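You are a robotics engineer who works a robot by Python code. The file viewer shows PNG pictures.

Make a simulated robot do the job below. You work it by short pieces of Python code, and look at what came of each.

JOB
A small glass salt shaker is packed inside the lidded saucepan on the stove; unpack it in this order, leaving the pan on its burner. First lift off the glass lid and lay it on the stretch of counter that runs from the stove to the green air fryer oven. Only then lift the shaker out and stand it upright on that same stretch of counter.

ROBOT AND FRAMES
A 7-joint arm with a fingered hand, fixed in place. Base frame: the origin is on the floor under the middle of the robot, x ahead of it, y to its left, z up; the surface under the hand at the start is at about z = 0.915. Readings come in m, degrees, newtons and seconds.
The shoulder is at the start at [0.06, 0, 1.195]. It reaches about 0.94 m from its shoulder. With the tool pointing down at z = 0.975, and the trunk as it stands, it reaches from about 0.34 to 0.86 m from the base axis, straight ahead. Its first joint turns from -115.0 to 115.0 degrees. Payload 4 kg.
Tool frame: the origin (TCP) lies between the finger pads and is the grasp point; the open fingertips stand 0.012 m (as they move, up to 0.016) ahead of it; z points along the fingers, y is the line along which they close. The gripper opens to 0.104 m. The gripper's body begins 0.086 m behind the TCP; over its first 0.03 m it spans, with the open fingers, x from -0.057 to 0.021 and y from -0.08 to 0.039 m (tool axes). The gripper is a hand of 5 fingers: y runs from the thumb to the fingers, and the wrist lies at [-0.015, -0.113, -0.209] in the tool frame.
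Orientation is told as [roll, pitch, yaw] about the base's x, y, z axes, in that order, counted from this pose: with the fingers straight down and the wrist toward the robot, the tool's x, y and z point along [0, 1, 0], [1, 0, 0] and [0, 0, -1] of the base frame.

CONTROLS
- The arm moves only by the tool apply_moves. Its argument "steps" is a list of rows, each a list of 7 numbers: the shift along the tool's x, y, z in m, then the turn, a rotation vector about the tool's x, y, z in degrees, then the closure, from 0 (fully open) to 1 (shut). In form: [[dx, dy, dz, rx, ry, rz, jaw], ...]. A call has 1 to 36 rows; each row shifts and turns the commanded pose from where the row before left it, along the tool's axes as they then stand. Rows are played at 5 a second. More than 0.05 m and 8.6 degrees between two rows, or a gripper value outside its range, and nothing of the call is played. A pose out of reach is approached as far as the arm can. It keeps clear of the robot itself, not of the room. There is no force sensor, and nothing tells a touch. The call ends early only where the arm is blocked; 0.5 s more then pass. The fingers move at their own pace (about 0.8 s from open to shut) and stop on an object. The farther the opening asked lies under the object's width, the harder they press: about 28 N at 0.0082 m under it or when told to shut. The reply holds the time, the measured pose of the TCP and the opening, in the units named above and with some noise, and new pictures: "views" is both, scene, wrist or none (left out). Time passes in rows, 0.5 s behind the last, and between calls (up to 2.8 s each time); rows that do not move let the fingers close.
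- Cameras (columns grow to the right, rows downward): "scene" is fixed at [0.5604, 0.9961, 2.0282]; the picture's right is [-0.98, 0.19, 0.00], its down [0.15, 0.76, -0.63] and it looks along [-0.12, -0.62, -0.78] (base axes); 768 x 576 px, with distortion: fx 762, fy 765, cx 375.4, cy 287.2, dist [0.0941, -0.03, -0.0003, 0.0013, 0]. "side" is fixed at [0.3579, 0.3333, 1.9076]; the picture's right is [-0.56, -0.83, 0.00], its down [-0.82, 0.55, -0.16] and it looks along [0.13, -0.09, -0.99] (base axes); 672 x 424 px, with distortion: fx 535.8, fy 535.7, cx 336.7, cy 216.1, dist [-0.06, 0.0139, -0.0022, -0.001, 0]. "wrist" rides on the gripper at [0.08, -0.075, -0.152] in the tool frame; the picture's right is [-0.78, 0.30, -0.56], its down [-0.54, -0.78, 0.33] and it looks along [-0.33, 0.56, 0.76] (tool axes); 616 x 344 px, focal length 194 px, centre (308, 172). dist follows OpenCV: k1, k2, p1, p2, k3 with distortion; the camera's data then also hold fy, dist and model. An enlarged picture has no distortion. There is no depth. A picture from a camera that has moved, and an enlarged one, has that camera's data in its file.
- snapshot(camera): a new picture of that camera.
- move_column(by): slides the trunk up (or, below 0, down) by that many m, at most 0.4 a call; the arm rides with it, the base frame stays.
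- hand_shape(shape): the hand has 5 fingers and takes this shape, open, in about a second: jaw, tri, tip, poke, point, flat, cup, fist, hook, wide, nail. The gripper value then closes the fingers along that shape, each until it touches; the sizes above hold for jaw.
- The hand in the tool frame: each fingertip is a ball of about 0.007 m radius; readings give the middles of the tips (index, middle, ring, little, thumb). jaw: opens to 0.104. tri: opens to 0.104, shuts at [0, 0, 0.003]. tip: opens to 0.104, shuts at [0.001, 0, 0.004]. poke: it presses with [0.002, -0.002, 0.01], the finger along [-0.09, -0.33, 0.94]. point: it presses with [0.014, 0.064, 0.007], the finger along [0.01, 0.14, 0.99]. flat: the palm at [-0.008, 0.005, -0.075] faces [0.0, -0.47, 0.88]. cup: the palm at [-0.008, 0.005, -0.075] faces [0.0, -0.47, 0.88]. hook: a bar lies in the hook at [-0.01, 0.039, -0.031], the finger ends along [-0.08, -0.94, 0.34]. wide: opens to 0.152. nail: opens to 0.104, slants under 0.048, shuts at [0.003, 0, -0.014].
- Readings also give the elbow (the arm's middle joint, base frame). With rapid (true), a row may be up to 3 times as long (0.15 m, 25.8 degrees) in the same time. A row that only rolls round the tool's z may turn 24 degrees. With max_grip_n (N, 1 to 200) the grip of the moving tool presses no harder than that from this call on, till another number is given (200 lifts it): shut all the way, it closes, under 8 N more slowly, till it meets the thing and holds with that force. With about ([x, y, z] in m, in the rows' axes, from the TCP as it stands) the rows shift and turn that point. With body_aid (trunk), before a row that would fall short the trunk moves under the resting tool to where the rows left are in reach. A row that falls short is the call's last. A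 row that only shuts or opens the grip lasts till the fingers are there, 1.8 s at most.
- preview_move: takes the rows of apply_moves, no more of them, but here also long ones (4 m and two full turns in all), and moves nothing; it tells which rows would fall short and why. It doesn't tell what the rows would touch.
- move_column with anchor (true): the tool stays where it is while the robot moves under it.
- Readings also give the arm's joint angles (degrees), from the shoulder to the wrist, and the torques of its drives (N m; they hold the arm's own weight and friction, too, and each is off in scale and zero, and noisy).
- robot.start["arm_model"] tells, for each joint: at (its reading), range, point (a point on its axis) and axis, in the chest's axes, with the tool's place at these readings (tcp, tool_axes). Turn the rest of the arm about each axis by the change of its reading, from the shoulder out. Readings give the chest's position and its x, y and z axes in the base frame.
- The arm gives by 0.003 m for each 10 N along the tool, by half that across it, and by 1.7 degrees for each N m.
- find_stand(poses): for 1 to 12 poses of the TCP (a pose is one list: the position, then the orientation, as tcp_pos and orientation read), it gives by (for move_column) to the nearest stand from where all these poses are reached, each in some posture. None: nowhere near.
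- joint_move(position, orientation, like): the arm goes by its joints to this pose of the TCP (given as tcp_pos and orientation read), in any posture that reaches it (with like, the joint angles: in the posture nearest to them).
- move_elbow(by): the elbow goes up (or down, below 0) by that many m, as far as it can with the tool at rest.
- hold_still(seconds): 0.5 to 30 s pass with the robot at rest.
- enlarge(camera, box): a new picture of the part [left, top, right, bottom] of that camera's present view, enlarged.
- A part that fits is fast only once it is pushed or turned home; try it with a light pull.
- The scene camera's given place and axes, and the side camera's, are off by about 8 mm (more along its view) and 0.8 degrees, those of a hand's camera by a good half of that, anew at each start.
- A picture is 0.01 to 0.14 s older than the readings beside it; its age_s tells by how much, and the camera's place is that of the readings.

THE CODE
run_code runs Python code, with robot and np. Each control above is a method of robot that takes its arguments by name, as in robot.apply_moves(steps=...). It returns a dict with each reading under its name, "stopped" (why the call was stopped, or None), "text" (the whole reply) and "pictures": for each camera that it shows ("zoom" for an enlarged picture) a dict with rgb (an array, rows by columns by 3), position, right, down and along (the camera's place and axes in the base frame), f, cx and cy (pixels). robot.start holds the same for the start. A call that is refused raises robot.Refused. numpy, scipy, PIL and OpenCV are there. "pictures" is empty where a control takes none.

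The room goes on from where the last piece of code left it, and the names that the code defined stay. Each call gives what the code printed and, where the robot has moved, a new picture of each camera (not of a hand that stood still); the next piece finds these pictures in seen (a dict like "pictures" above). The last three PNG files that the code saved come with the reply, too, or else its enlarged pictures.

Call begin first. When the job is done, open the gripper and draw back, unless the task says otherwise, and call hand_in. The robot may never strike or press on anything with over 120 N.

Request:
begin()

```text
The code runs in /workdir/runs/start0.
time: 0.0
tcp_pos: [0.4722, 0.0829, 1.26]
orientation: [0.0, 0.0, 0.0]
grip_width: 0.1036
shape: jaw
fingertips: [[0.0066, 0.0575, 0.0024], [-0.0116, 0.0586, 0.004], [-0.0278, 0.0587, -0.0002], [-0.0424, 0.0568, -0.019], [0.0001, -0.0599, 0.0018]]
joint angles: [-20.6, -5.9, -7.5, 108.1, -12.7, 42.2, 19.6]
joint torques: [-0.23, -7.47, 0.18, -12.5, -0.19, -0.74, -0.01]
elbow: [0.0261, -0.0137, 1.5428]
trunk travel left (down, up): [-0.775, 0.215]
chest position: [0.0011, 0.0018, 1.1946]
chest axes: [[1.0, 0.0, -0.0006], [0.0, 1.0, -0.0008], [0.0006, 0.0008, 1.0]]
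at 0 s; pictures: scene, wrist, side
```

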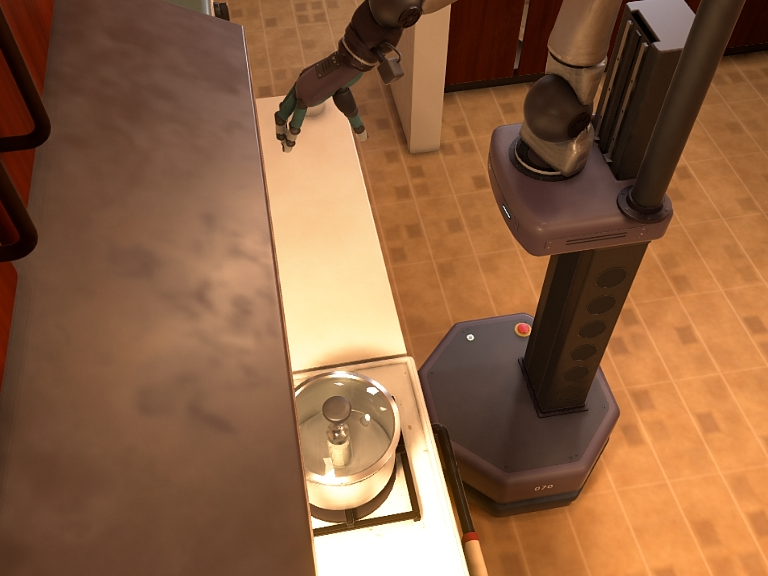

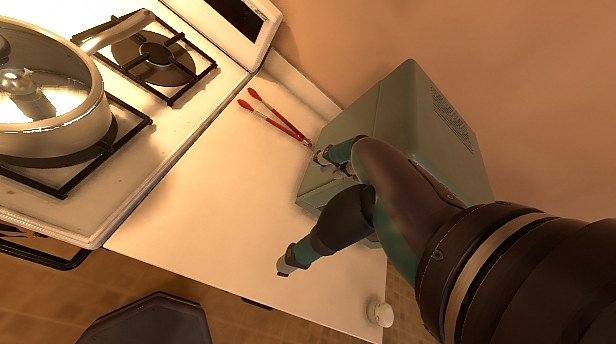

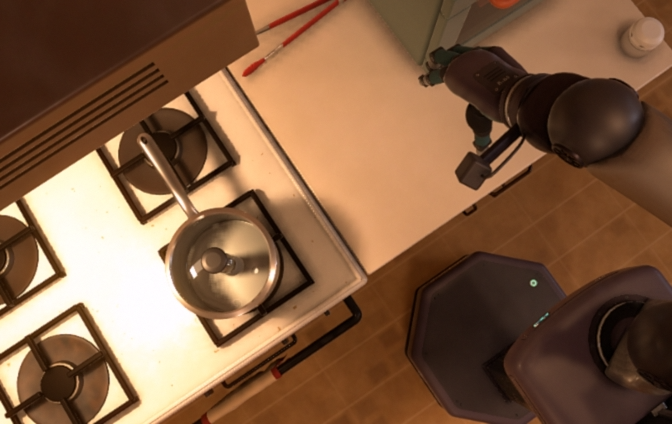

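```python
import numpy as np, cv2
from PIL import Image
print(robot.start.keys())
for k,v in robot.start['pictures'].items():
    print(k,{a:b for a,b in v.items() if a!='rgb'})
print(robot.start['arm_model'])
r=robot.enlarge(camera='scene',box=[270,350,430,530]); print({a:b for a,b in r['pictures']['zoom'].items() if a!='rgb'}); z1=r['pictures']['zoom']
r=robot.enlarge(camera='side',box=[140,180,320,340]); z2=r['pictures']['zoom']
r=robot.enlarge(camera='wrist',box=[0,0,180,200]); z3=r['pictures']['zoom']
```

```text
dict_keys(['stopped', 'text', 'time', 'tcp_pos', 'orientation', 'grip_width', 'shape', 'fingertips', 'joint angles', 'joint torques', 'elbow', 'trunk travel left (down, up)', 'chest position', 'chest axes', 'pictures', 'arm_model'])
scene {'position': array([0.5604, 0.9961, 2.0282]), 'right': array([-0.9812,  0.1927,  0.    ]), 'down': array([ 0.1497,  0.7621, -0.6299]), 'along': array([-0.1214, -0.6181, -0.7767]), 'f': 762.0, 'cx': 375.4, 'cy': 287.2, 'fy': 765.0, 'dist': array([ 0.0941, -0.03  , -0.0003,  0.0013,  0.    ]), 'model': 'radial', 'age_s': 0.063}
wrist {'position': array([0.3978, 0.1629, 1.4113]), 'right': array([ 0.297 , -0.7744,  0.5586]), 'down': array([-0.7762, -0.5366, -0.3312]), 'along': array([ 0.5562, -0.3352, -0.7605]), 'f': 194.0, 'cx': 308.0, 'cy': 172.0, 'age_s': 0.046}
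side {'position': array([0.3579, 0.3333, 1.9076]), 'right': array([-0.5579, -0.8299,  0.    ]), 'down': array([-0.8189,  0.5505, -0.1626]), 'along': array([ 0.1349, -0.0907, -0.9867]), 'f': 535.8, 'cx': 336.7, 'cy': 216.1, 'fy': 535.7, 'dist': array([-0.06  ,  0.0139, -0.0022, -0.001 ,  0.    ]), 'model': 'radial', 'age_s': 0.046}
{'at': [-20.6, -5.94, -7.49, 108.1, -12.68, 42.16, 19.58], 'range': [[-112.0, 112.0], [-18.0, 155.0], [-147.0, 147.0], [2.0, 152.0], [-164.0, 164.0], [-115.0, 115.0], [-172.0, 172.0]], 'point': [[0.0593, -0.0008, -0.0999], [0.0592, -0.0009, 0.0001], [0.049, -0.0048, 0.1046], [0.0251, -0.0139, 0.3482], [0.1317, 0.0113, 0.3246], [0.3581, 0.0649, 0.2745], [0.4002, 0.065, 0.2186]], 'axis': [[0.0006, 0.0008, -1.0], [-0.3519, 0.936, 0.0005], [-0.0974, -0.0371, 0.9945], [-0.2275, 0.9737, 0.0141], [0.9512, 0.2253, -0.2107], [-0.2677, 0.9423, -0.2009], [0.6022, 0.0009, -0.7983]], 'slides': [False, False, False, False, False, False, False], 'tcp': [0.4716, 0.0802, 0.0653], 'tool_axes': [[-0.0002, 1.0, 0.001], [1.0, 0.0002, 0.0005], [0.0005, 0.001, -1.0]]}
{'position': array([0.5604, 0.9961, 2.0282]), 'right': array([-0.9812,  0.1927,  0.    ]), 'down': array([ 0.1497,  0.7621, -0.6299]), 'along': array([-0.1214, -0.6181, -0.7767]), 'f': 2475.4, 'cx': 466.3, 'cy': -202.8, 'age_s': 0.063}
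at 0 s; pictures: 002_zoom.png, 003_zoom.png, 004_zoom.png
```

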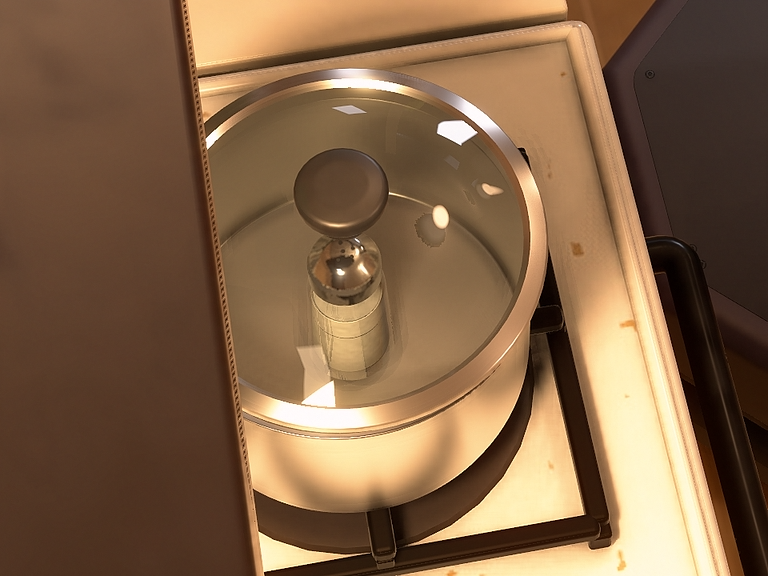

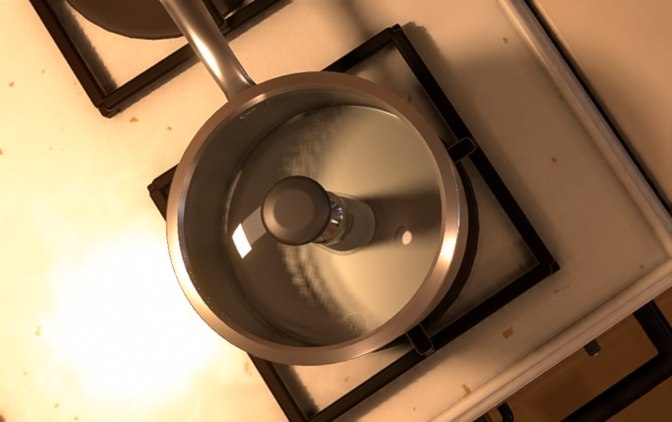

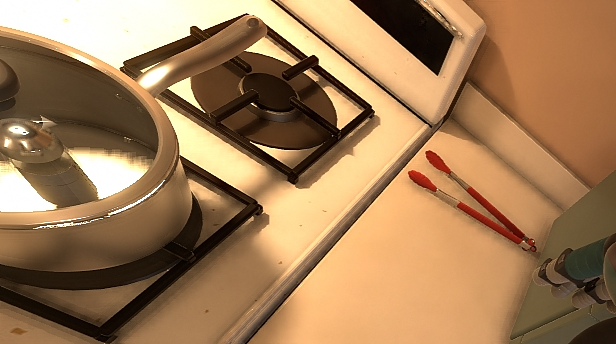

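```python
from scipy.spatial.transform import Rotation as Rot
from scipy.optimize import least_squares
def ray(c,u,v):
    fy=c.get('fy',c['f'])
    if c.get('dist') is not None:
        K=np.array([[c['f'],0,c['cx']],[0,fy,c['cy']],[0,0,1.]])
        x,y=cv2.undistortPoints(np.array([[[u,v]]],float),K,np.array(c['dist'],float))[0,0]
    else: x,y=(u-c['cx'])/c['f'],(v-c['cy'])/fy
    d=np.array(c['along'])+x*np.array(c['right'])+y*np.array(c['down'])
    return np.array(c['position'],float),d/np.linalg.norm(d)
def proj(c,P):
    P=np.atleast_2d(P)-np.array(c['position'])
    z=P@np.array(c['along']);x=P@np.array(c['right'])/z;y=P@np.array(c['down'])/z
    if c.get('dist') is not None:
        k1,k2,p1,p2,k3=c['dist'];r2=x*x+y*y;s=1+k1*r2+k2*r2**2+k3*r2**3
        x,y=x*s+2*p1*x*y+p2*(r2+2*x*x),y*s+p1*(r2+2*y*y)+2*p2*x*y
    return np.stack([c['f']*x+c['cx'],c.get('fy',c['f'])*y+c['cy']],-1)
def onz(c,u,v,z):
    o,d=ray(c,u,v);return o+d*(z-o[2])/d[2]
def tri(*obs):
    A=np.zeros((3,3));b=np.zeros(3);rs=[ray(*o) for o in obs]
    for o,d in rs:
        M=np.eye(3)-np.outer(d,d);A+=M;b+=M@o
    p=np.linalg.solve(A,b)
    return p,[float(np.linalg.norm(np.cross(p-o,d))) for o,d in rs]
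np.set_printoptions(precision=4,suppress=True)
S0=robot.start['pictures']
print('knob',tri((z1,341,189),(z2,294,210)))
print('cap',tri((z1,345,255),(z3,20,132)))
print('grate corner',tri((z1,603,525),(z2,315,425)))
print('grate corner2',tri((z2,556,267),(z3,103,334),(z1,523,152)))
print('grate corner3',tri((z2,397,28),(z3,260,207)))
print('counter corner',tri((S0['side'],368,274),(S0['wrist'],103,247),(S0['scene'],407,353)))
def fitcircle(obs,x0):
    def res(p):
        out=[]
        for c,pts in obs:
            for u,v in pts:
                q=onz(c,u,v,p[2]);out.append(np.hypot(q[0]-p[0],q[1]-p[1])-p[3])
        return out
    s=least_squares(res,x0);return s.x,np.abs(s.fun).max()
rim1=[(207,127),(260,88),(350,68),(440,88),(510,140),(547,230),(530,315),(470,385),(400,420),(330,430),(250,417)]
rim2=[(167,230),(185,150),(240,95),(315,71),(400,98),(450,158),(462,220),(440,295),(385,345),(315,365),(235,343),(185,290)]
rim3=[(0,27),(70,48),(130,80),(165,115),(179,150),(165,185),(110,213),(50,226),(0,230)]
print(fitcircle([(z1,rim1),(z2,rim2)],[.55,.38,1.05,.1]))
print(fitcircle([(z1,rim1),(z2,rim2),(z3,rim3)],[.55,.38,1.05,.1]))
print(fitcircle([(z2,rim2),(z3,rim3)],[.55,.38,1.05,.1]))
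for n,uv in dict(cc=(368,274),back=(230,68),edge=(545,155),tong=(246,74),fry=(421,63),fry2=(370,0),jar=(642,37)).items(): print(n,onz(S0['side'],*uv,.915))
```

```text
knob (array([0.5133, 0.4538, 1.0942]), [0.004371901596864585, 0.00437190159686448])
cap (array([0.5163, 0.4526, 1.0348]), [0.006999819760178306, 0.006999819760178314])
grate corner (array([0.4128, 0.5482, 0.9088]), [0.0057910655952892786, 0.005791065595289172])
grate corner2 (array([0.4151, 0.3514, 0.9279]), [0.004908980340494134, 0.010675701620639933, 0.010985153513524738])
grate corner3 (array([0.6183, 0.3467, 0.9356]), [0.0006764327513843655, 0.0006764327513844061])
counter corner (array([0.3694, 0.257 , 0.9052]), [0.003806101956749654, 0.00862874211075693, 0.011049141952636838])
(array([0.514 , 0.4522, 1.0443, 0.091 ]), np.float64(0.006324586088778825))
(array([0.5152, 0.4531, 1.0475, 0.091 ]), np.float64(0.008016759501716791))
(array([0.5166, 0.45  , 1.0511, 0.0897]), np.float64(0.00282380509026757))
cc [0.3713 0.2546 0.915 ]
back [0.8575 0.2516 0.915 ]
edge [ 0.3679 -0.1588  0.915 ]
tong [0.8289 0.2321 0.915 ]
fry [ 0.6553 -0.0681  0.915 ]
fry2 [ 0.8243 -0.0619  0.915 ]
jar [ 0.4523 -0.4809  0.915 ]
at 0 s; pictures: none, as the robot has not moved
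```

```python
for z in (1.3,1.4,1.5,1.6,1.7):
    print(z,'side',onz(S0['side'],258,45,z),onz(S0['side'],0,205,z),'scene',onz(S0['scene'],243,27,z),onz(S0['scene'],314,570,z))
print(z2['f'],z3['f'])
r=robot.enlarge(camera='side',box=[200,0,672,300])
r=robot.enlarge(camera='scene',box=[150,0,450,225])
r=robot.hand_shape(shape='tri');print(r['text'])
```

```text
1.3 side [0.67   0.2391 1.3   ] [0.6726 0.5993 1.3   ] scene [ 0.5564 -0.1728  1.3   ] [0.5688 0.7393 1.3   ]
1.4 side [0.6186 0.2546 1.4   ] [0.6208 0.5555 1.4   ] scene [ 0.5569 -0.0123  1.4   ] [0.5676 0.7745 1.4   ]
1.5 side [0.5673 0.2701 1.5   ] [0.569  0.5117 1.5   ] scene [0.5575 0.1482 1.5   ] [0.5665 0.8098 1.5   ]
1.6 side [0.5159 0.2856 1.6   ] [0.5172 0.468  1.6   ] scene [0.558  0.3087 1.6   ] [0.5653 0.8451 1.6   ]
1.7 side [0.4645 0.3011 1.7   ] [0.4654 0.4242 1.7   ] scene [0.5586 0.4693 1.7   ] [0.5642 0.8803 1.7   ]
1399.0 333.7
time: 0.9
tcp_pos: [0.4724, 0.0831, 1.2601]
orientation: [-0.1, 0.1, 0.0]
grip_width: 0.1021
shape: tri
fingertips: [[0.0085, 0.0577, 0.003], [-0.0084, 0.0592, 0.004], [-0.025, -0.0078, -0.0497], [-0.0378, -0.0082, -0.0559], [0.0001, -0.0599, 0.0018]]
joint angles: [-20.6, -5.9, -7.4, 108.0, -12.8, 42.2, 19.6]
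joint torques: [-0.21, -6.85, 0.05, -12.82, -0.14, -0.69, -0.06]
elbow: [0.0261, -0.0137, 1.5428]
trunk travel left (down, up): [-0.775, 0.215]
chest position: [0.0011, 0.0018, 1.1946]
chest axes: [[1.0, 0.0, -0.0006], [0.0, 1.0, -0.0008], [0.0006, 0.0008, 1.0]]
at 1 s; pictures: scene, wrist, side, 005_zoom.png, 006_zoom.png
```

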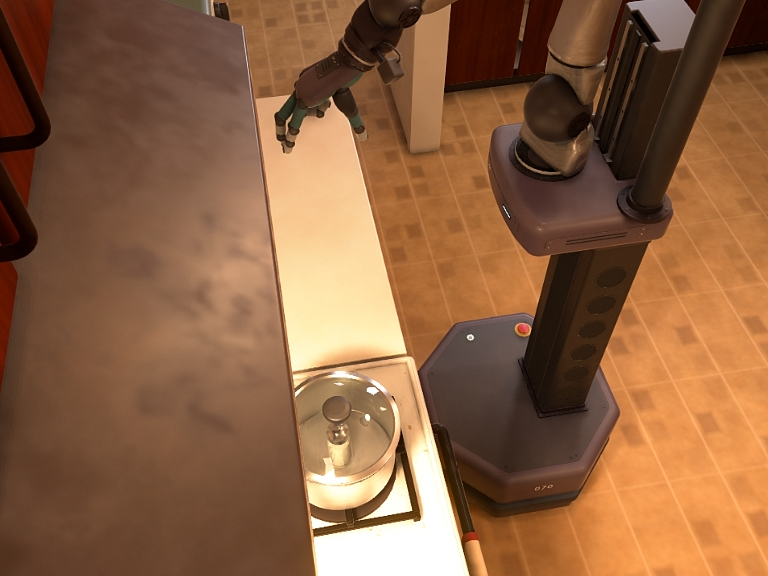

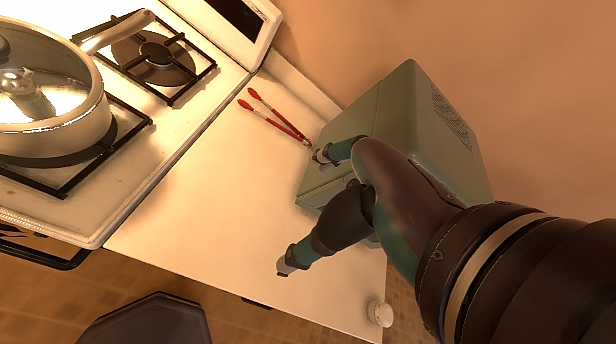

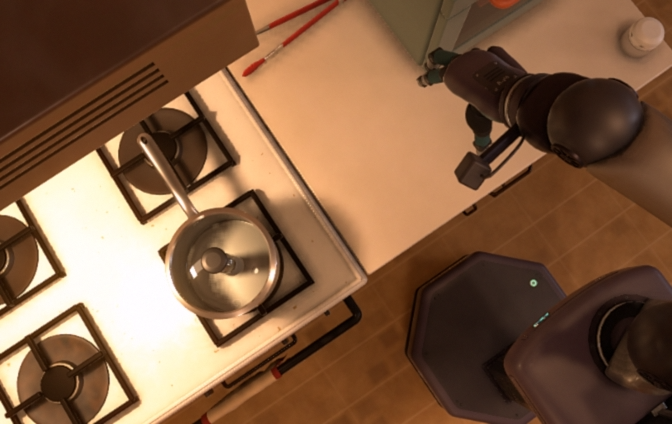

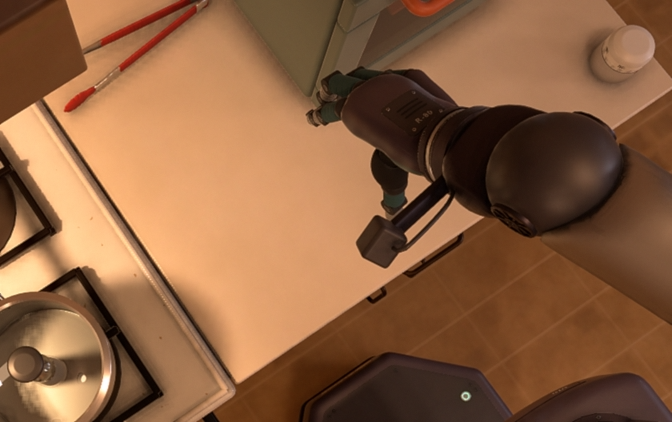

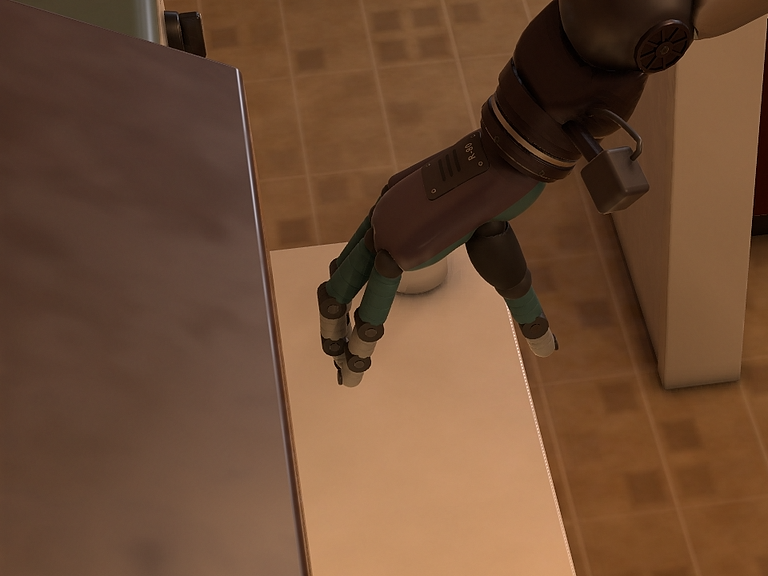

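```python
R0=np.array([[0,1,0],[1,0,0],[0,0,-1.]]).T
def Rof(o): return Rot.from_euler('xyz',o,degrees=True).as_matrix()@R0
ST={'p':np.array(r['tcp_pos']),'R':Rof([0,0,0]),'jaw':0.0,'last':r}
def plan(p,o=None,jaw=None,step=0.025,ang=6,p0=None,Ra=None,j0=None,n=None):
    p0=ST['p'] if p0 is None else p0;Ra=ST['R'] if Ra is None else Ra;j0=ST['jaw'] if j0 is None else j0
    Rb=Ra if o is None else Rof(o);jaw=j0 if jaw is None else jaw
    p=np.array(p,float);rv=Rot.from_matrix(Ra.T@Rb).as_rotvec()
    if n is None: n=int(max(1,np.ceil(np.linalg.norm(p-p0)/step),np.ceil(np.degrees(np.linalg.norm(rv))/ang)))
    rows=[];R=Ra.copy()
    for i in range(n):
        rows.append([*(R.T@(p-p0)/n),*np.degrees(rv/n),j0+(jaw-j0)*(i+1)/n]);R=R@Rot.from_rotvec(rv/n).as_matrix()
    return [[float(x) for x in row] for row in rows],p,Rb,jaw
def show(r):
    print('t',r['time'],'tcp',r['tcp_pos'],'ori',r['orientation'],'w',r['grip_width'],'stopped',r['stopped'],'| cmd',ST['p'])
    print('  q',r['joint angles'],'tau',r['joint torques'],'elbow',r['elbow'])
def go(p,o=None,jaw=None,step=0.025,ang=6,n=None,hold=0,**kw):
    rows,p,Rb,jaw=plan(p,o,jaw,step,ang,n=n)
    rows+=[[0,0,0,0,0,0,jaw]]*hold
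    for i in range(0,len(rows),36):
        r=robot.apply_moves(steps=rows[i:i+36],**kw)
        if r['stopped']: break
    ST.update(p=p,R=Rb,jaw=jaw,last=r)
    if r['stopped']:
        ST.update(p=np.array(r['tcp_pos']),R=Rof(r['orientation']));print(r['text'])
    show(r);return r
rows,*_=plan([0.48,0.19,1.03],[0,0,70])
print(robot.preview_move(steps=rows)['text'])
print(robot.find_stand(poses=[[0.514,0.453,1.08,0,0,30],[0.514,0.453,1.0,0,0,30],[0.514,0.453,1.2,0,0,30],[0.52,0.1,0.95,0,0,10],[0.48,0.19,1.03,0,0,70]])['text'])
```

```text
every row is in reach
fingertips at the last pose, as now bent (base frame): [[0.491, 0.246, 1.027], [0.509, 0.24, 1.026], [0.501, 0.172, 1.079], [0.512, 0.167, 1.085], [0.46, 0.133, 1.027]]
by: 0.0
at 1 s; pictures: scene, wrist, side
```

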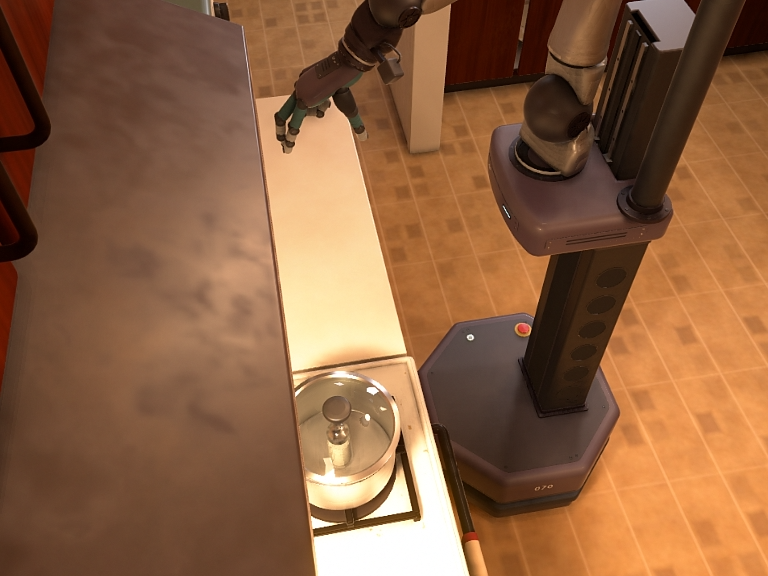

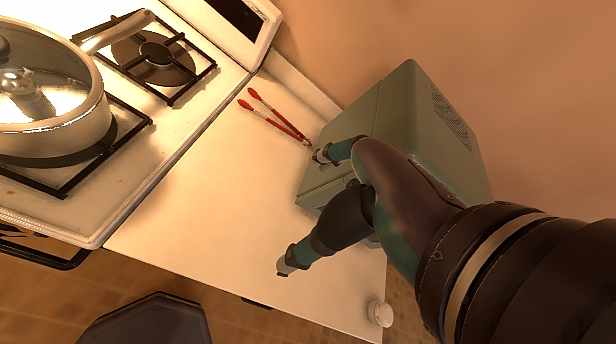

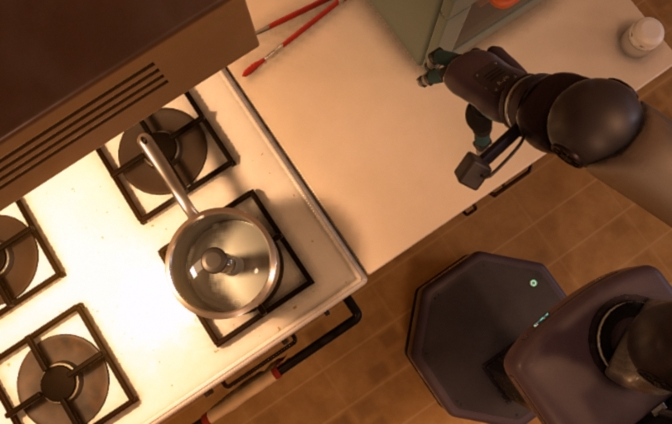

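```python
r=go([0.48,0.19,1.03],[0,0,65],hold=1,views='wrist')
W1=r['pictures']['wrist']
uv=proj(W1,[0.514,0.453,1.06])[0];print(uv)
u,v=uv
b=[int(u-90),max(0,int(v-50))];b+= [b[0]+180,b[1]+100]
zA=robot.enlarge(camera='wrist',box=b)['pictures']['zoom']
```

```text
t 4.3 tcp [0.4806, 0.1899, 1.028] ori [0.2, 0.3, 64.9] w 0.1021 stopped None | cmd [0.48 0.19 1.03]
  q [-7.3, 28.4, 5.2, 111.1, 59.5, 31.1, -103.3] tau [0.23, -16.72, 0.82, -7.86, 0.45, 0.32, -0.05] elbow [0.2239, 0.0193, 1.5022]
[328.2243  18.9453]
at 4 s; pictures: scene, wrist, side, 013_zoom.png
```

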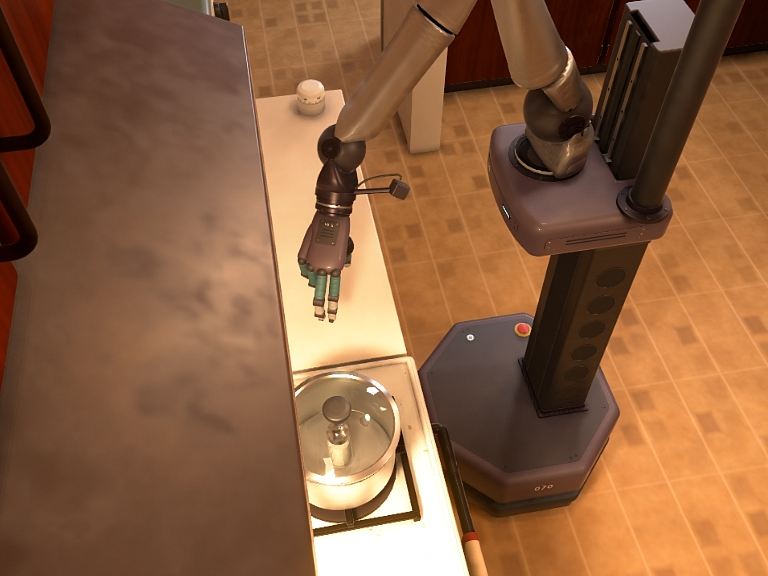

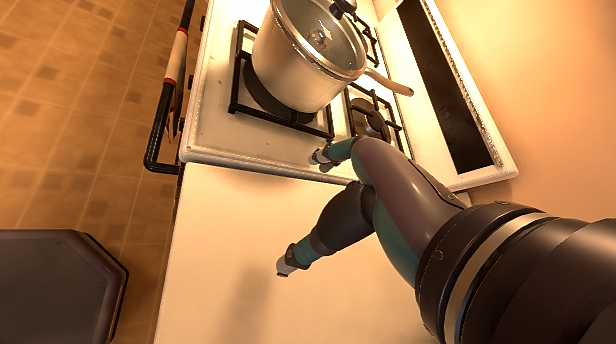

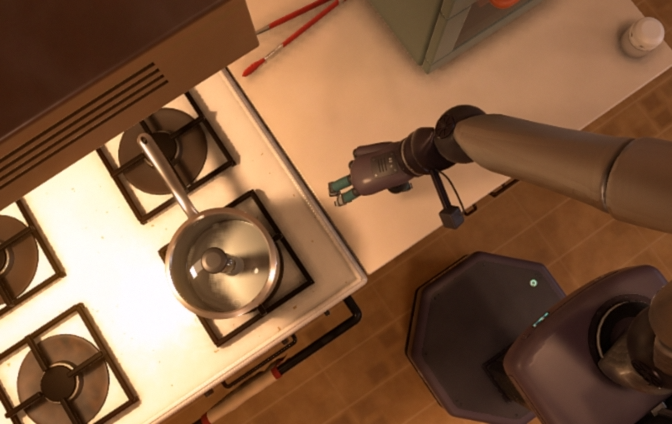

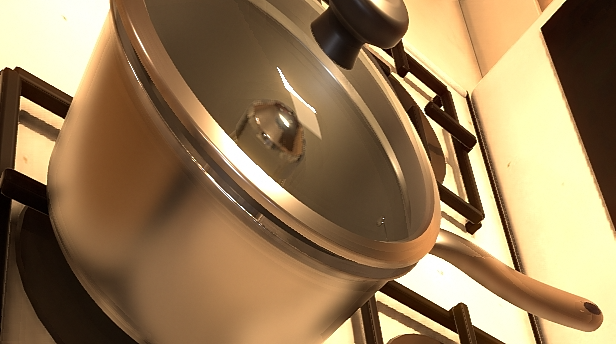

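```python
def zoom(cam,P,w,pic=None):
    c=robot.snapshot(camera=cam)['pictures'][cam] if pic is None else pic
    H,Wd=c['rgb'].shape[:2];h=w*H/Wd
    u,v=proj(c,P)[0]
    l=int(np.clip(u-w/2,0,Wd-w));t=int(np.clip(v-h/2,0,H-h))
    return robot.enlarge(camera=cam,box=[l,t,int(l+w),int(t+h)])['pictures']['zoom']
r=go([0.48,0.21,1.03],[0,0,80],hold=1)
zB=zoom('wrist',[0.514,0.453,1.06],130)
r=go([0.48,0.21,1.17],[0,0,60])
r=go([0.50,0.40,1.19],[0,0,35],hold=1)
zC=zoom('wrist',[0.514,0.453,1.06],200)
```

```text
t 5.4 tcp [0.4793, 0.2086, 1.0296] ori [0.2, 0.1, 80.0] w 0.1021 stopped None | cmd [0.48 0.21 1.03]
  q [-7.8, 31.7, 6.2, 104.9, 51.6, 40.4, -106.9] tau [0.12, -16.85, 1.35, -8.7, 0.39, 0.35, -0.04] elbow [0.2431, 0.0228, 1.4941]
t 7.2 tcp [0.4811, 0.2078, 1.1684] ori [0.1, 0.3, 60.2] w 0.1021 stopped None | cmd [0.48 0.21 1.17]
  q [-15.6, 12.8, -0.7, 104.0, 39.3, 42.6, -69.9] tau [-0.61, -13.85, -0.07, -11.5, 0.4, -0.13, 0.02] elbow [0.1356, 0.0194, 1.5364]
t 9.8 tcp [0.502, 0.3974, 1.1893] ori [-0.2, -0.2, 35.1] w 0.1021 stopped None | cmd [0.5  0.4  1.19]
  q [-54.5, 25.5, -17.4, 84.4, 6.7, 34.1, 1.8] tau [0.18, -17.49, -1.06, -12.23, 0.06, -0.71, -0.04] elbow [0.1465, 0.1223, 1.5092]
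at 10 s; pictures: scene, wrist, side, 017_zoom.png, 021_zoom.png
```

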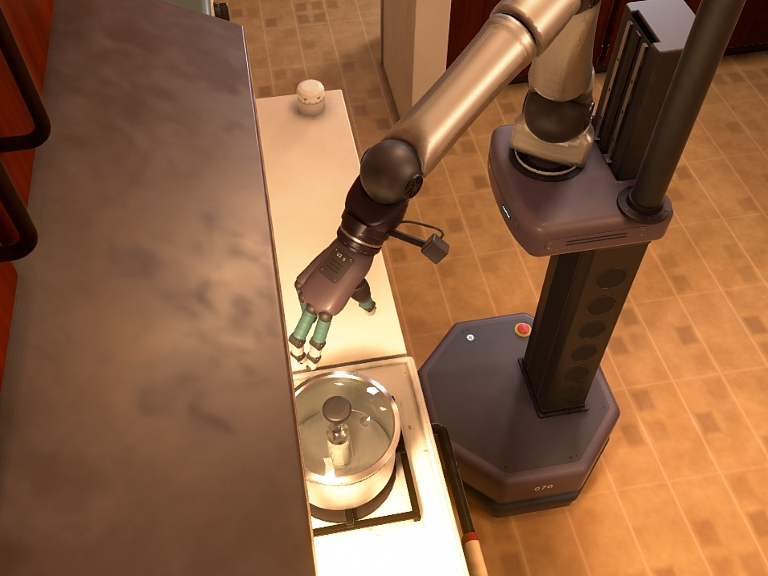

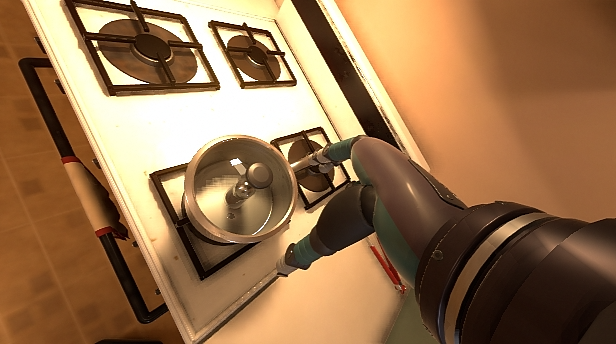

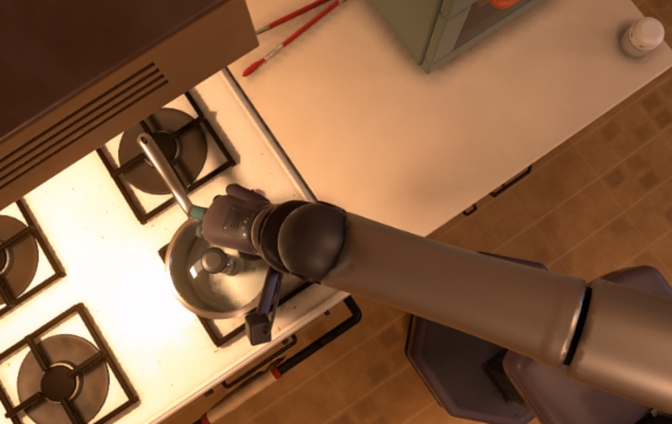

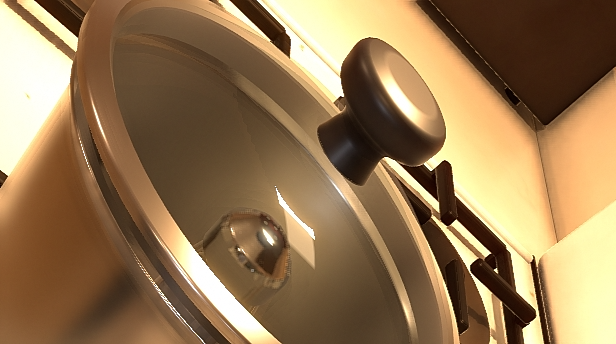

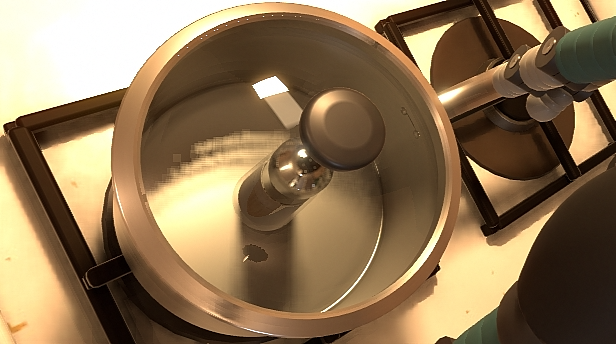

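```python
print('top',tri((zB,407,90),(zC,348,123)))
print('mid',tri((zB,393,102),(zC,342,129)))
print('mid all',tri((zB,393,102),(zC,342,129),(z1,341,193),(z2,296,210)))
print('captop',tri((zB,264,230),(zC,307,158)))
rimC=[(112,160),(130,85),(190,25),(280,2),(370,27),(430,80),(461,175),(445,250),(390,310),(300,336),(200,313),(135,245)]
rimB=[(84,0),(74,70),(88,150),(130,240),(180,305),(215,340),(290,55),(230,15),(400,185),(440,260),(455,335)]
print(fitcircle([(zC,rimC),(zB,rimB)],[.51,.45,1.05,.09]))
def planeview(c,P,half=(0.06,0.05),s=6000,name='pv.png',grid=0.01):
    P=np.array(P,float);d=P-c['position'];d[2]=0;d/=np.linalg.norm(d);e=np.array([d[1],-d[0],0])
    a=np.arange(-half[0],half[0],1/s);b=np.arange(half[1],-half[1],-1/s)
    A,B=np.meshgrid(a,b);Q=P+A[...,None]*e+B[...,None]*np.array([0,0,1.])
    uv=proj(c,Q.reshape(-1,3)).reshape(*A.shape,2).astype(np.float32)
    im=cv2.remap(np.ascontiguousarray(c['rgb']),uv[...,0],uv[...,1],cv2.INTER_CUBIC)
    for z in np.arange(np.ceil((P[2]-half[1])/grid)*grid,P[2]+half[1],grid):
        y=int((P[2]+half[1]-z)*s);cv2.line(im,(0,y),(im.shape[1],y),(0,255,255),1);cv2.putText(im,'%.3f'%z,(2,y-2),0,0.45,(0,255,0),1)
    for x in np.arange(-np.floor(half[0]/grid)*grid,half[0],grid):
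        xx=int((x+half[0])*s);cv2.line(im,(xx,0),(xx,im.shape[0]),(0,255,255) if abs(x)<1e-6 else (0,110,110),1)
    Image.fromarray(im).save(name);return im
K=tri((zB,393,102),(zC,342,129))[0]
_=planeview(zB,[K[0],K[1],1.06])
```

```text
top (array([0.5243, 0.4645, 1.0922]), [0.0030982231696918684, 0.003098223169691747])
mid (array([0.5231, 0.4636, 1.0876]), [0.0026749454316840064, 0.0026749454316842176])
mid all (array([0.5163, 0.4563, 1.0926]), [0.0036056440831149623, 0.008365193135837246, 0.006840679087005212, 0.004628009451541244])
captop (array([0.5241, 0.465 , 1.033 ]), [0.0036070552986261816, 0.003607055298626164])
(array([0.5253, 0.4625, 1.044 , 0.0925]), np.float64(0.00631419440404922))
at 10 s; pictures: pv.png
```

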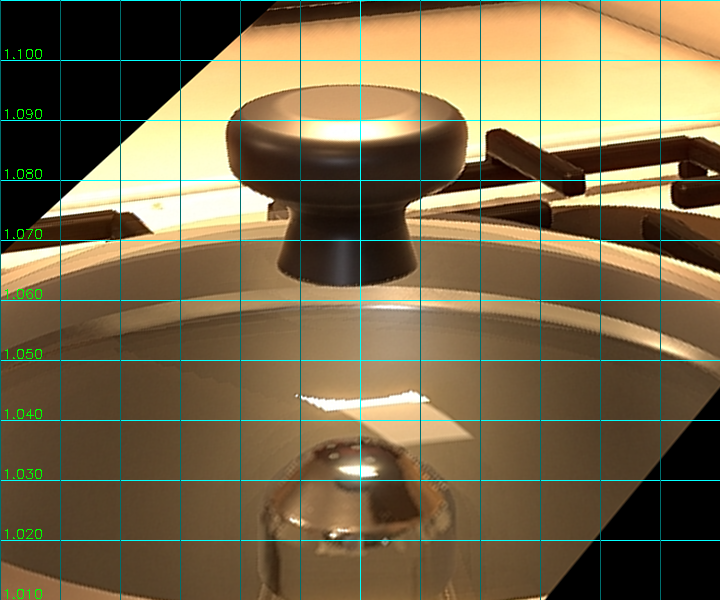

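```python
def tips(r): 
    return np.array(r['tcp_pos'])+np.array(r['fingertips'])@Rof(r['orientation']).T
def mark(c,pts,name,col=(0,255,255)):
    im=np.ascontiguousarray(c['rgb']).copy()
    for u,v in proj(c,np.array(pts)): cv2.drawMarker(im,(int(round(u)),int(round(v))),col,cv2.MARKER_CROSS,9,1)
    Image.fromarray(im).save(name);return im
r=go([0.519,0.459,1.19],[0,0,35],jaw=0.3)
r=go([0.519,0.459,1.13],hold=2);rD=r
print(r['fingertips']);T=tips(r);print(T)
K=np.array([0.519,0.459,1.087])
zD=zoom('wrist',[0.519,0.459,1.11],200)
sD=zoom('scene',[0.519,0.459,1.11],150)
dD=zoom('side',[0.519,0.459,1.11],150)
for c,n in((zD,'a.png'),(sD,'b.png'),(dD,'c.png')): mark(c,[T[0],T[1],T[4],K],n)
```

```text
t 11.0 tcp [0.5208, 0.4572, 1.1891] ori [-0.1, 0.0, 35.1] w 0.0729 stopped None | cmd [0.519 0.459 1.19 ]
  q [-56.0, 34.2, -17.3, 71.3, 6.1, 39.0, 6.2] tau [-0.66, -20.46, -1.56, -12.58, -0.05, -0.82, 0.02] elbow [0.1676, 0.165, 1.4861]
t 12.2 tcp [0.5208, 0.4568, 1.1312] ori [0.0, -0.1, 35.1] w 0.0721 stopped None | cmd [0.519 0.459 1.13 ]
  q [-55.5, 37.5, -16.2, 76.1, 6.5, 30.8, 6.2] tau [-0.25, -21.09, -1.59, -11.28, -0.05, -0.83, 0.0] elbow [0.1827, 0.1757, 1.4693]
[[0.0092, 0.0444, 0.0037], [-0.0093, 0.044, 0.0039], [-0.0257, -0.0064, -0.0553], [-0.0366, -0.0075, -0.0625], [0.0006, -0.0433, 0.0035]]
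[[0.5518 0.4899 1.1276]
 [0.5622 0.4745 1.1274]
 [0.5303 0.432  1.1865]
 [0.5356 0.4225 1.1937]
 [0.485  0.4324 1.1276]]
at 12 s; pictures: scene, wrist, side, a.png, b.png, c.png
```

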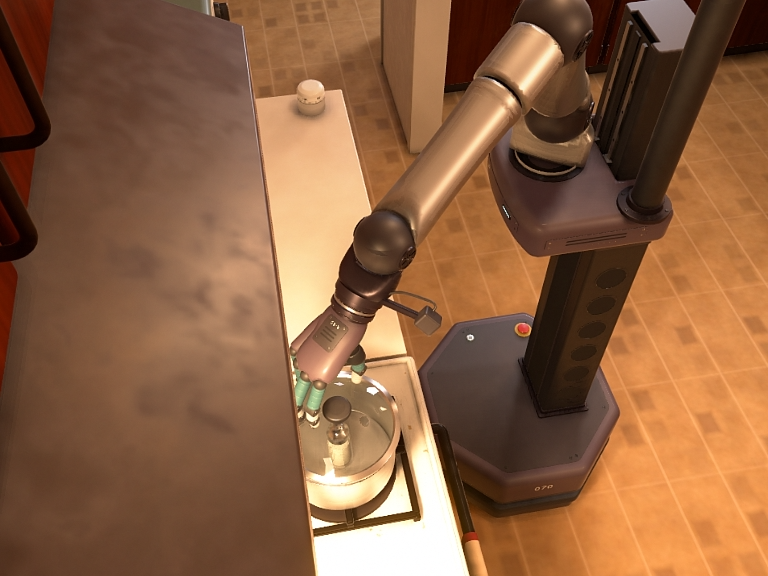

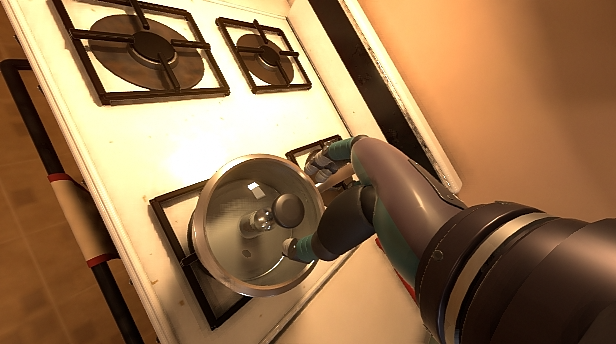

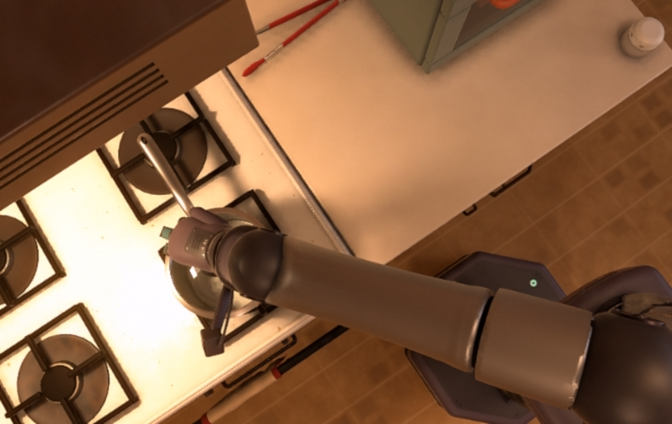

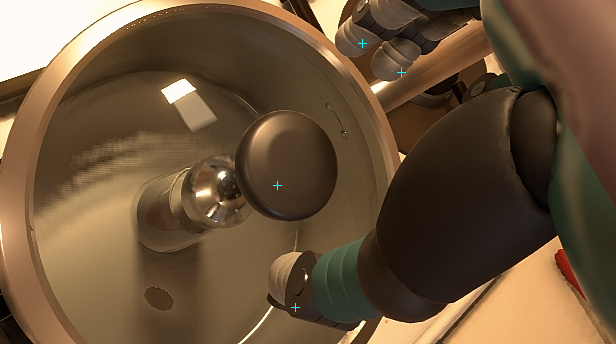

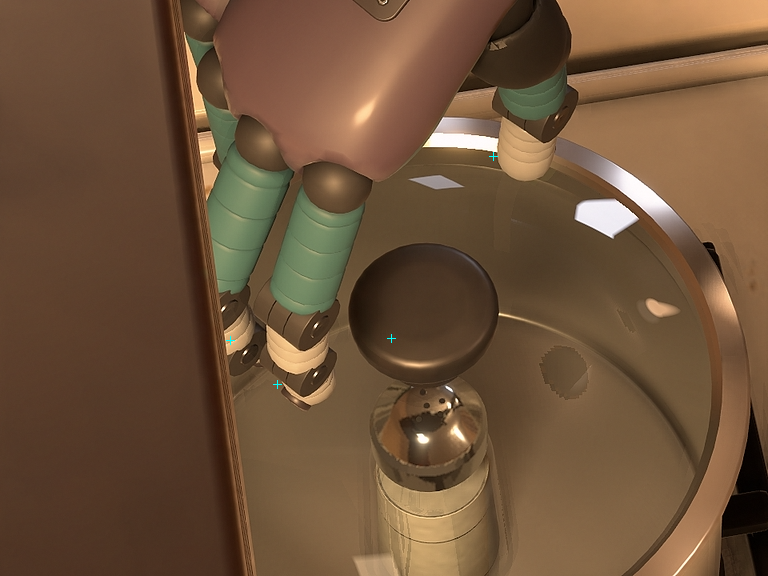

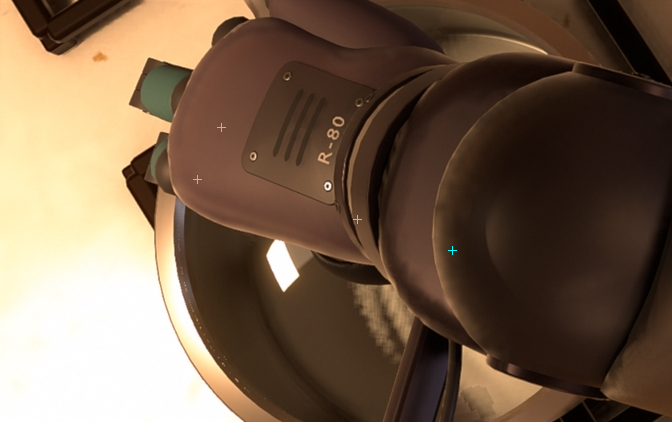

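```python
print(tri((sD,390,311),(zD,296,175)))
print(tri((sD,390,311),(zD,286,165)))
print(tri((zB,393,102),(zC,342,129),(zD,286,165)))
print(tri((zB,393,102),(zC,342,129),(zD,286,165),(sD,390,311)))
# bundle: wrist mount error + knob
def adj(c,Rt,x):
    d=dict(c);Rw=Rt@Rot.from_rotvec(np.radians(x[3:6])).as_matrix()@Rt.T
    d['position']=c['position']+Rt@x[:3]
    for k in('right','down','along'): d[k]=Rw@c[k]
    return d
WR=np.array([[-0.78,0.30,-0.56],[-0.54,-0.78,0.33],[-0.33,0.56,0.76]]).T
def Rtool(c): 
    M=np.array([c['right'],c['down'],c['along']]).T@np.linalg.inv(WR);u,s,vt=np.linalg.svd(M);return u@vt
def res(x):
    K=x[6:9];C=x[9:12];out=list(x[:3]/0.003)+list(x[3:6]/0.4)
    for c,uv,s in((zB,(393,102),3),(zC,(342,129),2),(zD,(286,165),2)):
        out+=list((proj(adj(c,Rtool(c),x),K)[0]-uv)/s)
    for c,uv,s in((zB,(264,230),5),(zC,(307,158),4),(zD,(227,191),5)):
        out+=list((proj(adj(c,Rtool(c),x),C)[0]-uv)/s)
    out+=list((proj(sD,K)[0]-(390,311))/5)
    for P,uv,s in((T[0],(351,40),3),(T[1],(388,64),3),(T[4],(290,285),8)):
        out+=list((proj(adj(zD,Rtool(zD),x),P)[0]-uv)/s)
    return out
s=least_squares(res,np.r_[np.zeros(6),K,K-[0,0,.05]]);print(s.x,s.fun)
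```

```text
(array([0.5187, 0.4601, 1.103 ]), [9.349666544350603e-05, 9.349666544354002e-05])
(array([0.5175, 0.4633, 1.105 ]), [0.002273644495224563, 0.0022736444952246968])
(array([0.5238, 0.4637, 1.0879]), [0.003445974531835514, 0.0019234252497217009, 0.0015736812346633677])
(array([0.5205, 0.4603, 1.0928]), [0.0052435035922675025, 0.003011103531061621, 0.004189349822129423, 0.005837007766200572])
[ 0.0001 -0.0072 -0.0084 -0.2457 -0.2014  0.0732  0.5206  0.4586  1.0968
  0.5214  0.459   1.0421] [ 0.0293 -2.3897 -2.8043 -0.6142 -0.5035  0.1829  0.5071 -0.6657 -0.6097
  0.4649  0.1908  0.8515  0.5192  0.1495 -0.7076  0.8418  0.1    -0.6313
 -1.3228  1.6806  0.1326 -0.9814  0.1805  0.1651 -0.3865 -0.1581]
at 12 s; pictures: none, as the robot has not moved
```

```python
r=go([0.519,0.460,1.145])
r=go([0.519,0.460,1.145],jaw=0.8,hold=3);rE=r
print(r['fingertips']);TE=tips(r);print(TE)
zE=zoom('wrist',[0.519,0.459,1.125],130)
sE=zoom('scene',[0.519,0.459,1.12],130)
for c,n in((zE,'a.png'),(sE,'b.png')): mark(c,[TE[0],TE[1],TE[4]],n); print(proj(c,TE[[0,1,4]]))
```

```text
t 13.0 tcp [0.5181, 0.4596, 1.1438] ori [-0.1, 0.0, 35.1] w 0.0721 stopped None | cmd [0.519 0.46  1.145]
  q [-55.8, 36.6, -16.4, 75.1, 6.2, 32.7, 6.5] tau [-0.4, -21.94, -1.84, -11.98, -0.08, -0.68, 0.01] elbow [0.1734, 0.1715, 1.4756]
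t 14.8 tcp [0.5181, 0.4595, 1.1439] ori [0.0, -0.1, 35.1] w 0.0203 stopped None | cmd [0.519 0.46  1.145]
  q [-55.8, 36.6, -16.4, 75.1, 6.2, 32.7, 6.5] tau [-0.27, -21.4, -1.76, -11.8, -0.06, -0.75, 0.0] elbow [0.1734, 0.1715, 1.4756]
[[0.0085, 0.0172, 0.0041], [-0.0085, 0.017, 0.0043], [-0.0257, -0.0064, -0.0553], [-0.0366, -0.0075, -0.0625], [-0.0002, -0.0176, 0.0018]]
[[0.5273 0.4763 1.1398]
 [0.5369 0.4623 1.1396]
 [0.5276 0.4347 1.1992]
 [0.5329 0.4252 1.2064]
 [0.5038 0.4492 1.1421]]
[[337.81    71.0781]
 [398.4845 111.3525]
 [322.8976 242.4111]]
[[357.3908 320.5888]
 [306.1609 275.1126]
 [440.2839 196.6854]]
at 15 s; pictures: scene, wrist, side, a.png, b.png
```

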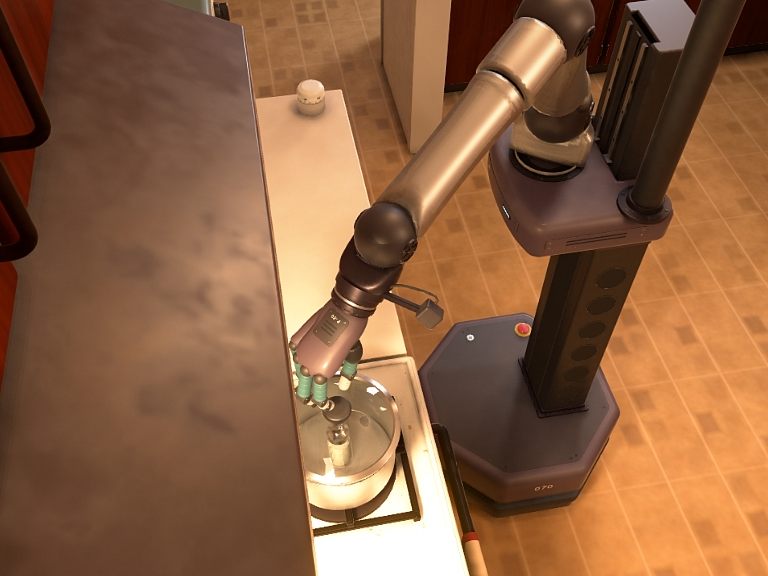

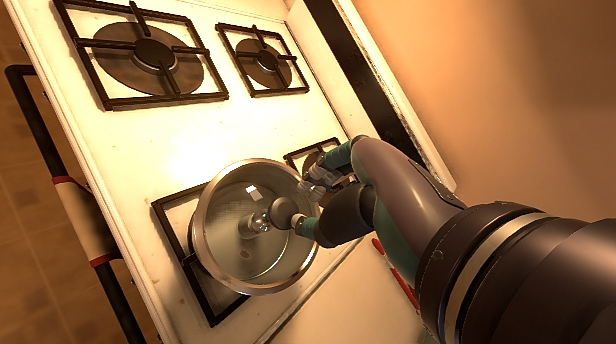

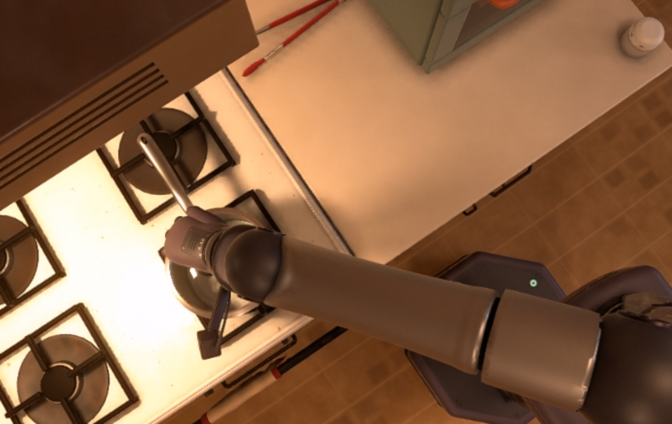

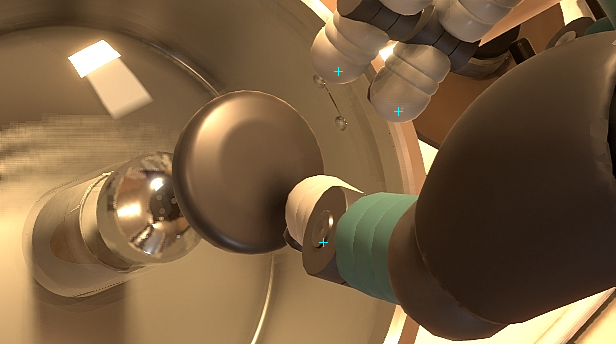

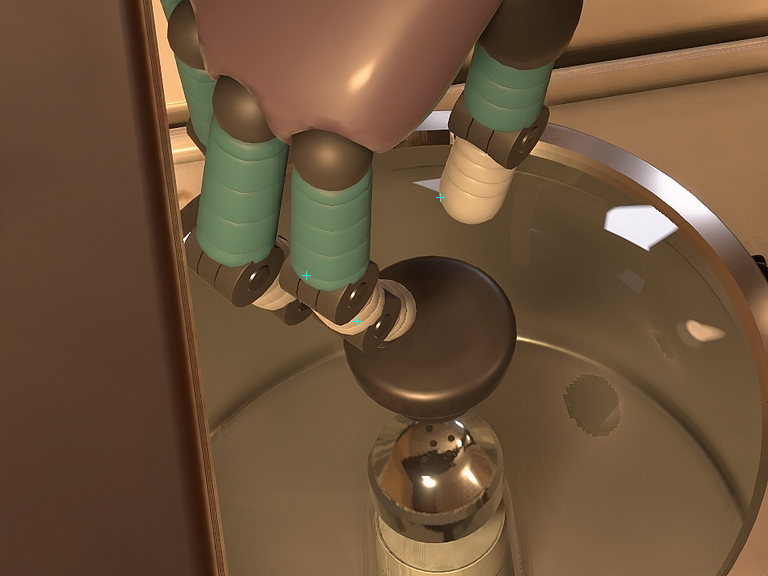

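```python
print(tri((sE,398,342),(zE,250,186)))
def res(x):
    K=x[6:9];C=x[9:12];out=list(x[:3]/0.005)+list(x[3:6]/0.45)
    for c,uv,s in((zB,(393,102),3),(zC,(342,129),2),(zD,(286,165),2),(zE,(248,172),3)):
        out+=list((proj(adj(c,Rtool(c),x),K)[0]-uv)/s)
    for c,uv,s in((zB,(264,230),5),(zC,(307,158),4),(zD,(227,191),5),(zE,(168,205),7)):
        out+=list((proj(adj(c,Rtool(c),x),C)[0]-uv)/s)
    out+=list((proj(sD,K)[0]-(390,311))/5)+list((proj(sE,K)[0]-(398,342))/5)
    for c,P,uv,s in((zD,T[0],(351,40),4),(zD,T[1],(388,64),4),(zE,TE[0],(336,58),4),(zE,TE[1],(396,97),4),(zE,TE[4],(318,215),15)):
        out+=list((proj(adj(c,Rtool(c),x),P)[0]-uv)/s)
    return out
s=least_squares(res,np.r_[np.zeros(6),K,K-[0,0,.05]]);print(s.x,s.fun);XW=s.x[:6].copy();K=s.x[6:9].copy()
def W(c): return adj(c,Rtool(c),XW)
_=planeview(W(zB),[K[0],K[1],1.07])
print(fitcircle([(W(zC),rimC),(W(zB),rimB)],[.51,.45,1.05,.09]))
print('counter corner',tri((W(S0['wrist']),103,247),(W(W1),186,162)))
```

```text
(array([0.5174, 0.4614, 1.1014]), [1.3717905308521441e-05, 1.371790530856933e-05])
[ 0.0034 -0.0097 -0.0106 -0.2643 -0.2623  0.0321  0.5179  0.4599  1.0981
  0.5186  0.4598  1.0433] [ 0.6846 -1.9446 -2.1157 -0.5873 -0.5829  0.0714  0.2071 -0.5282 -0.0193
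  0.3995  0.6358  0.4419  0.0578  0.286   0.4916  0.0966 -0.3927  0.9803
  0.3383 -0.5861 -0.4802 -0.1596  0.7481  1.6529 -0.5045  0.3947  1.3838
 -0.2759  1.2062  0.4575 -0.8798 -0.3261 -1.7503 -0.583   0.0426 -0.1004]
(array([0.5196, 0.4587, 1.0553, 0.0933]), np.float64(0.00671333500750583))
counter corner (array([0.3721, 0.2553, 0.9316]), [0.0008720655296846672, 0.0008720655296845671])
at 15 s; pictures: pv.png
```

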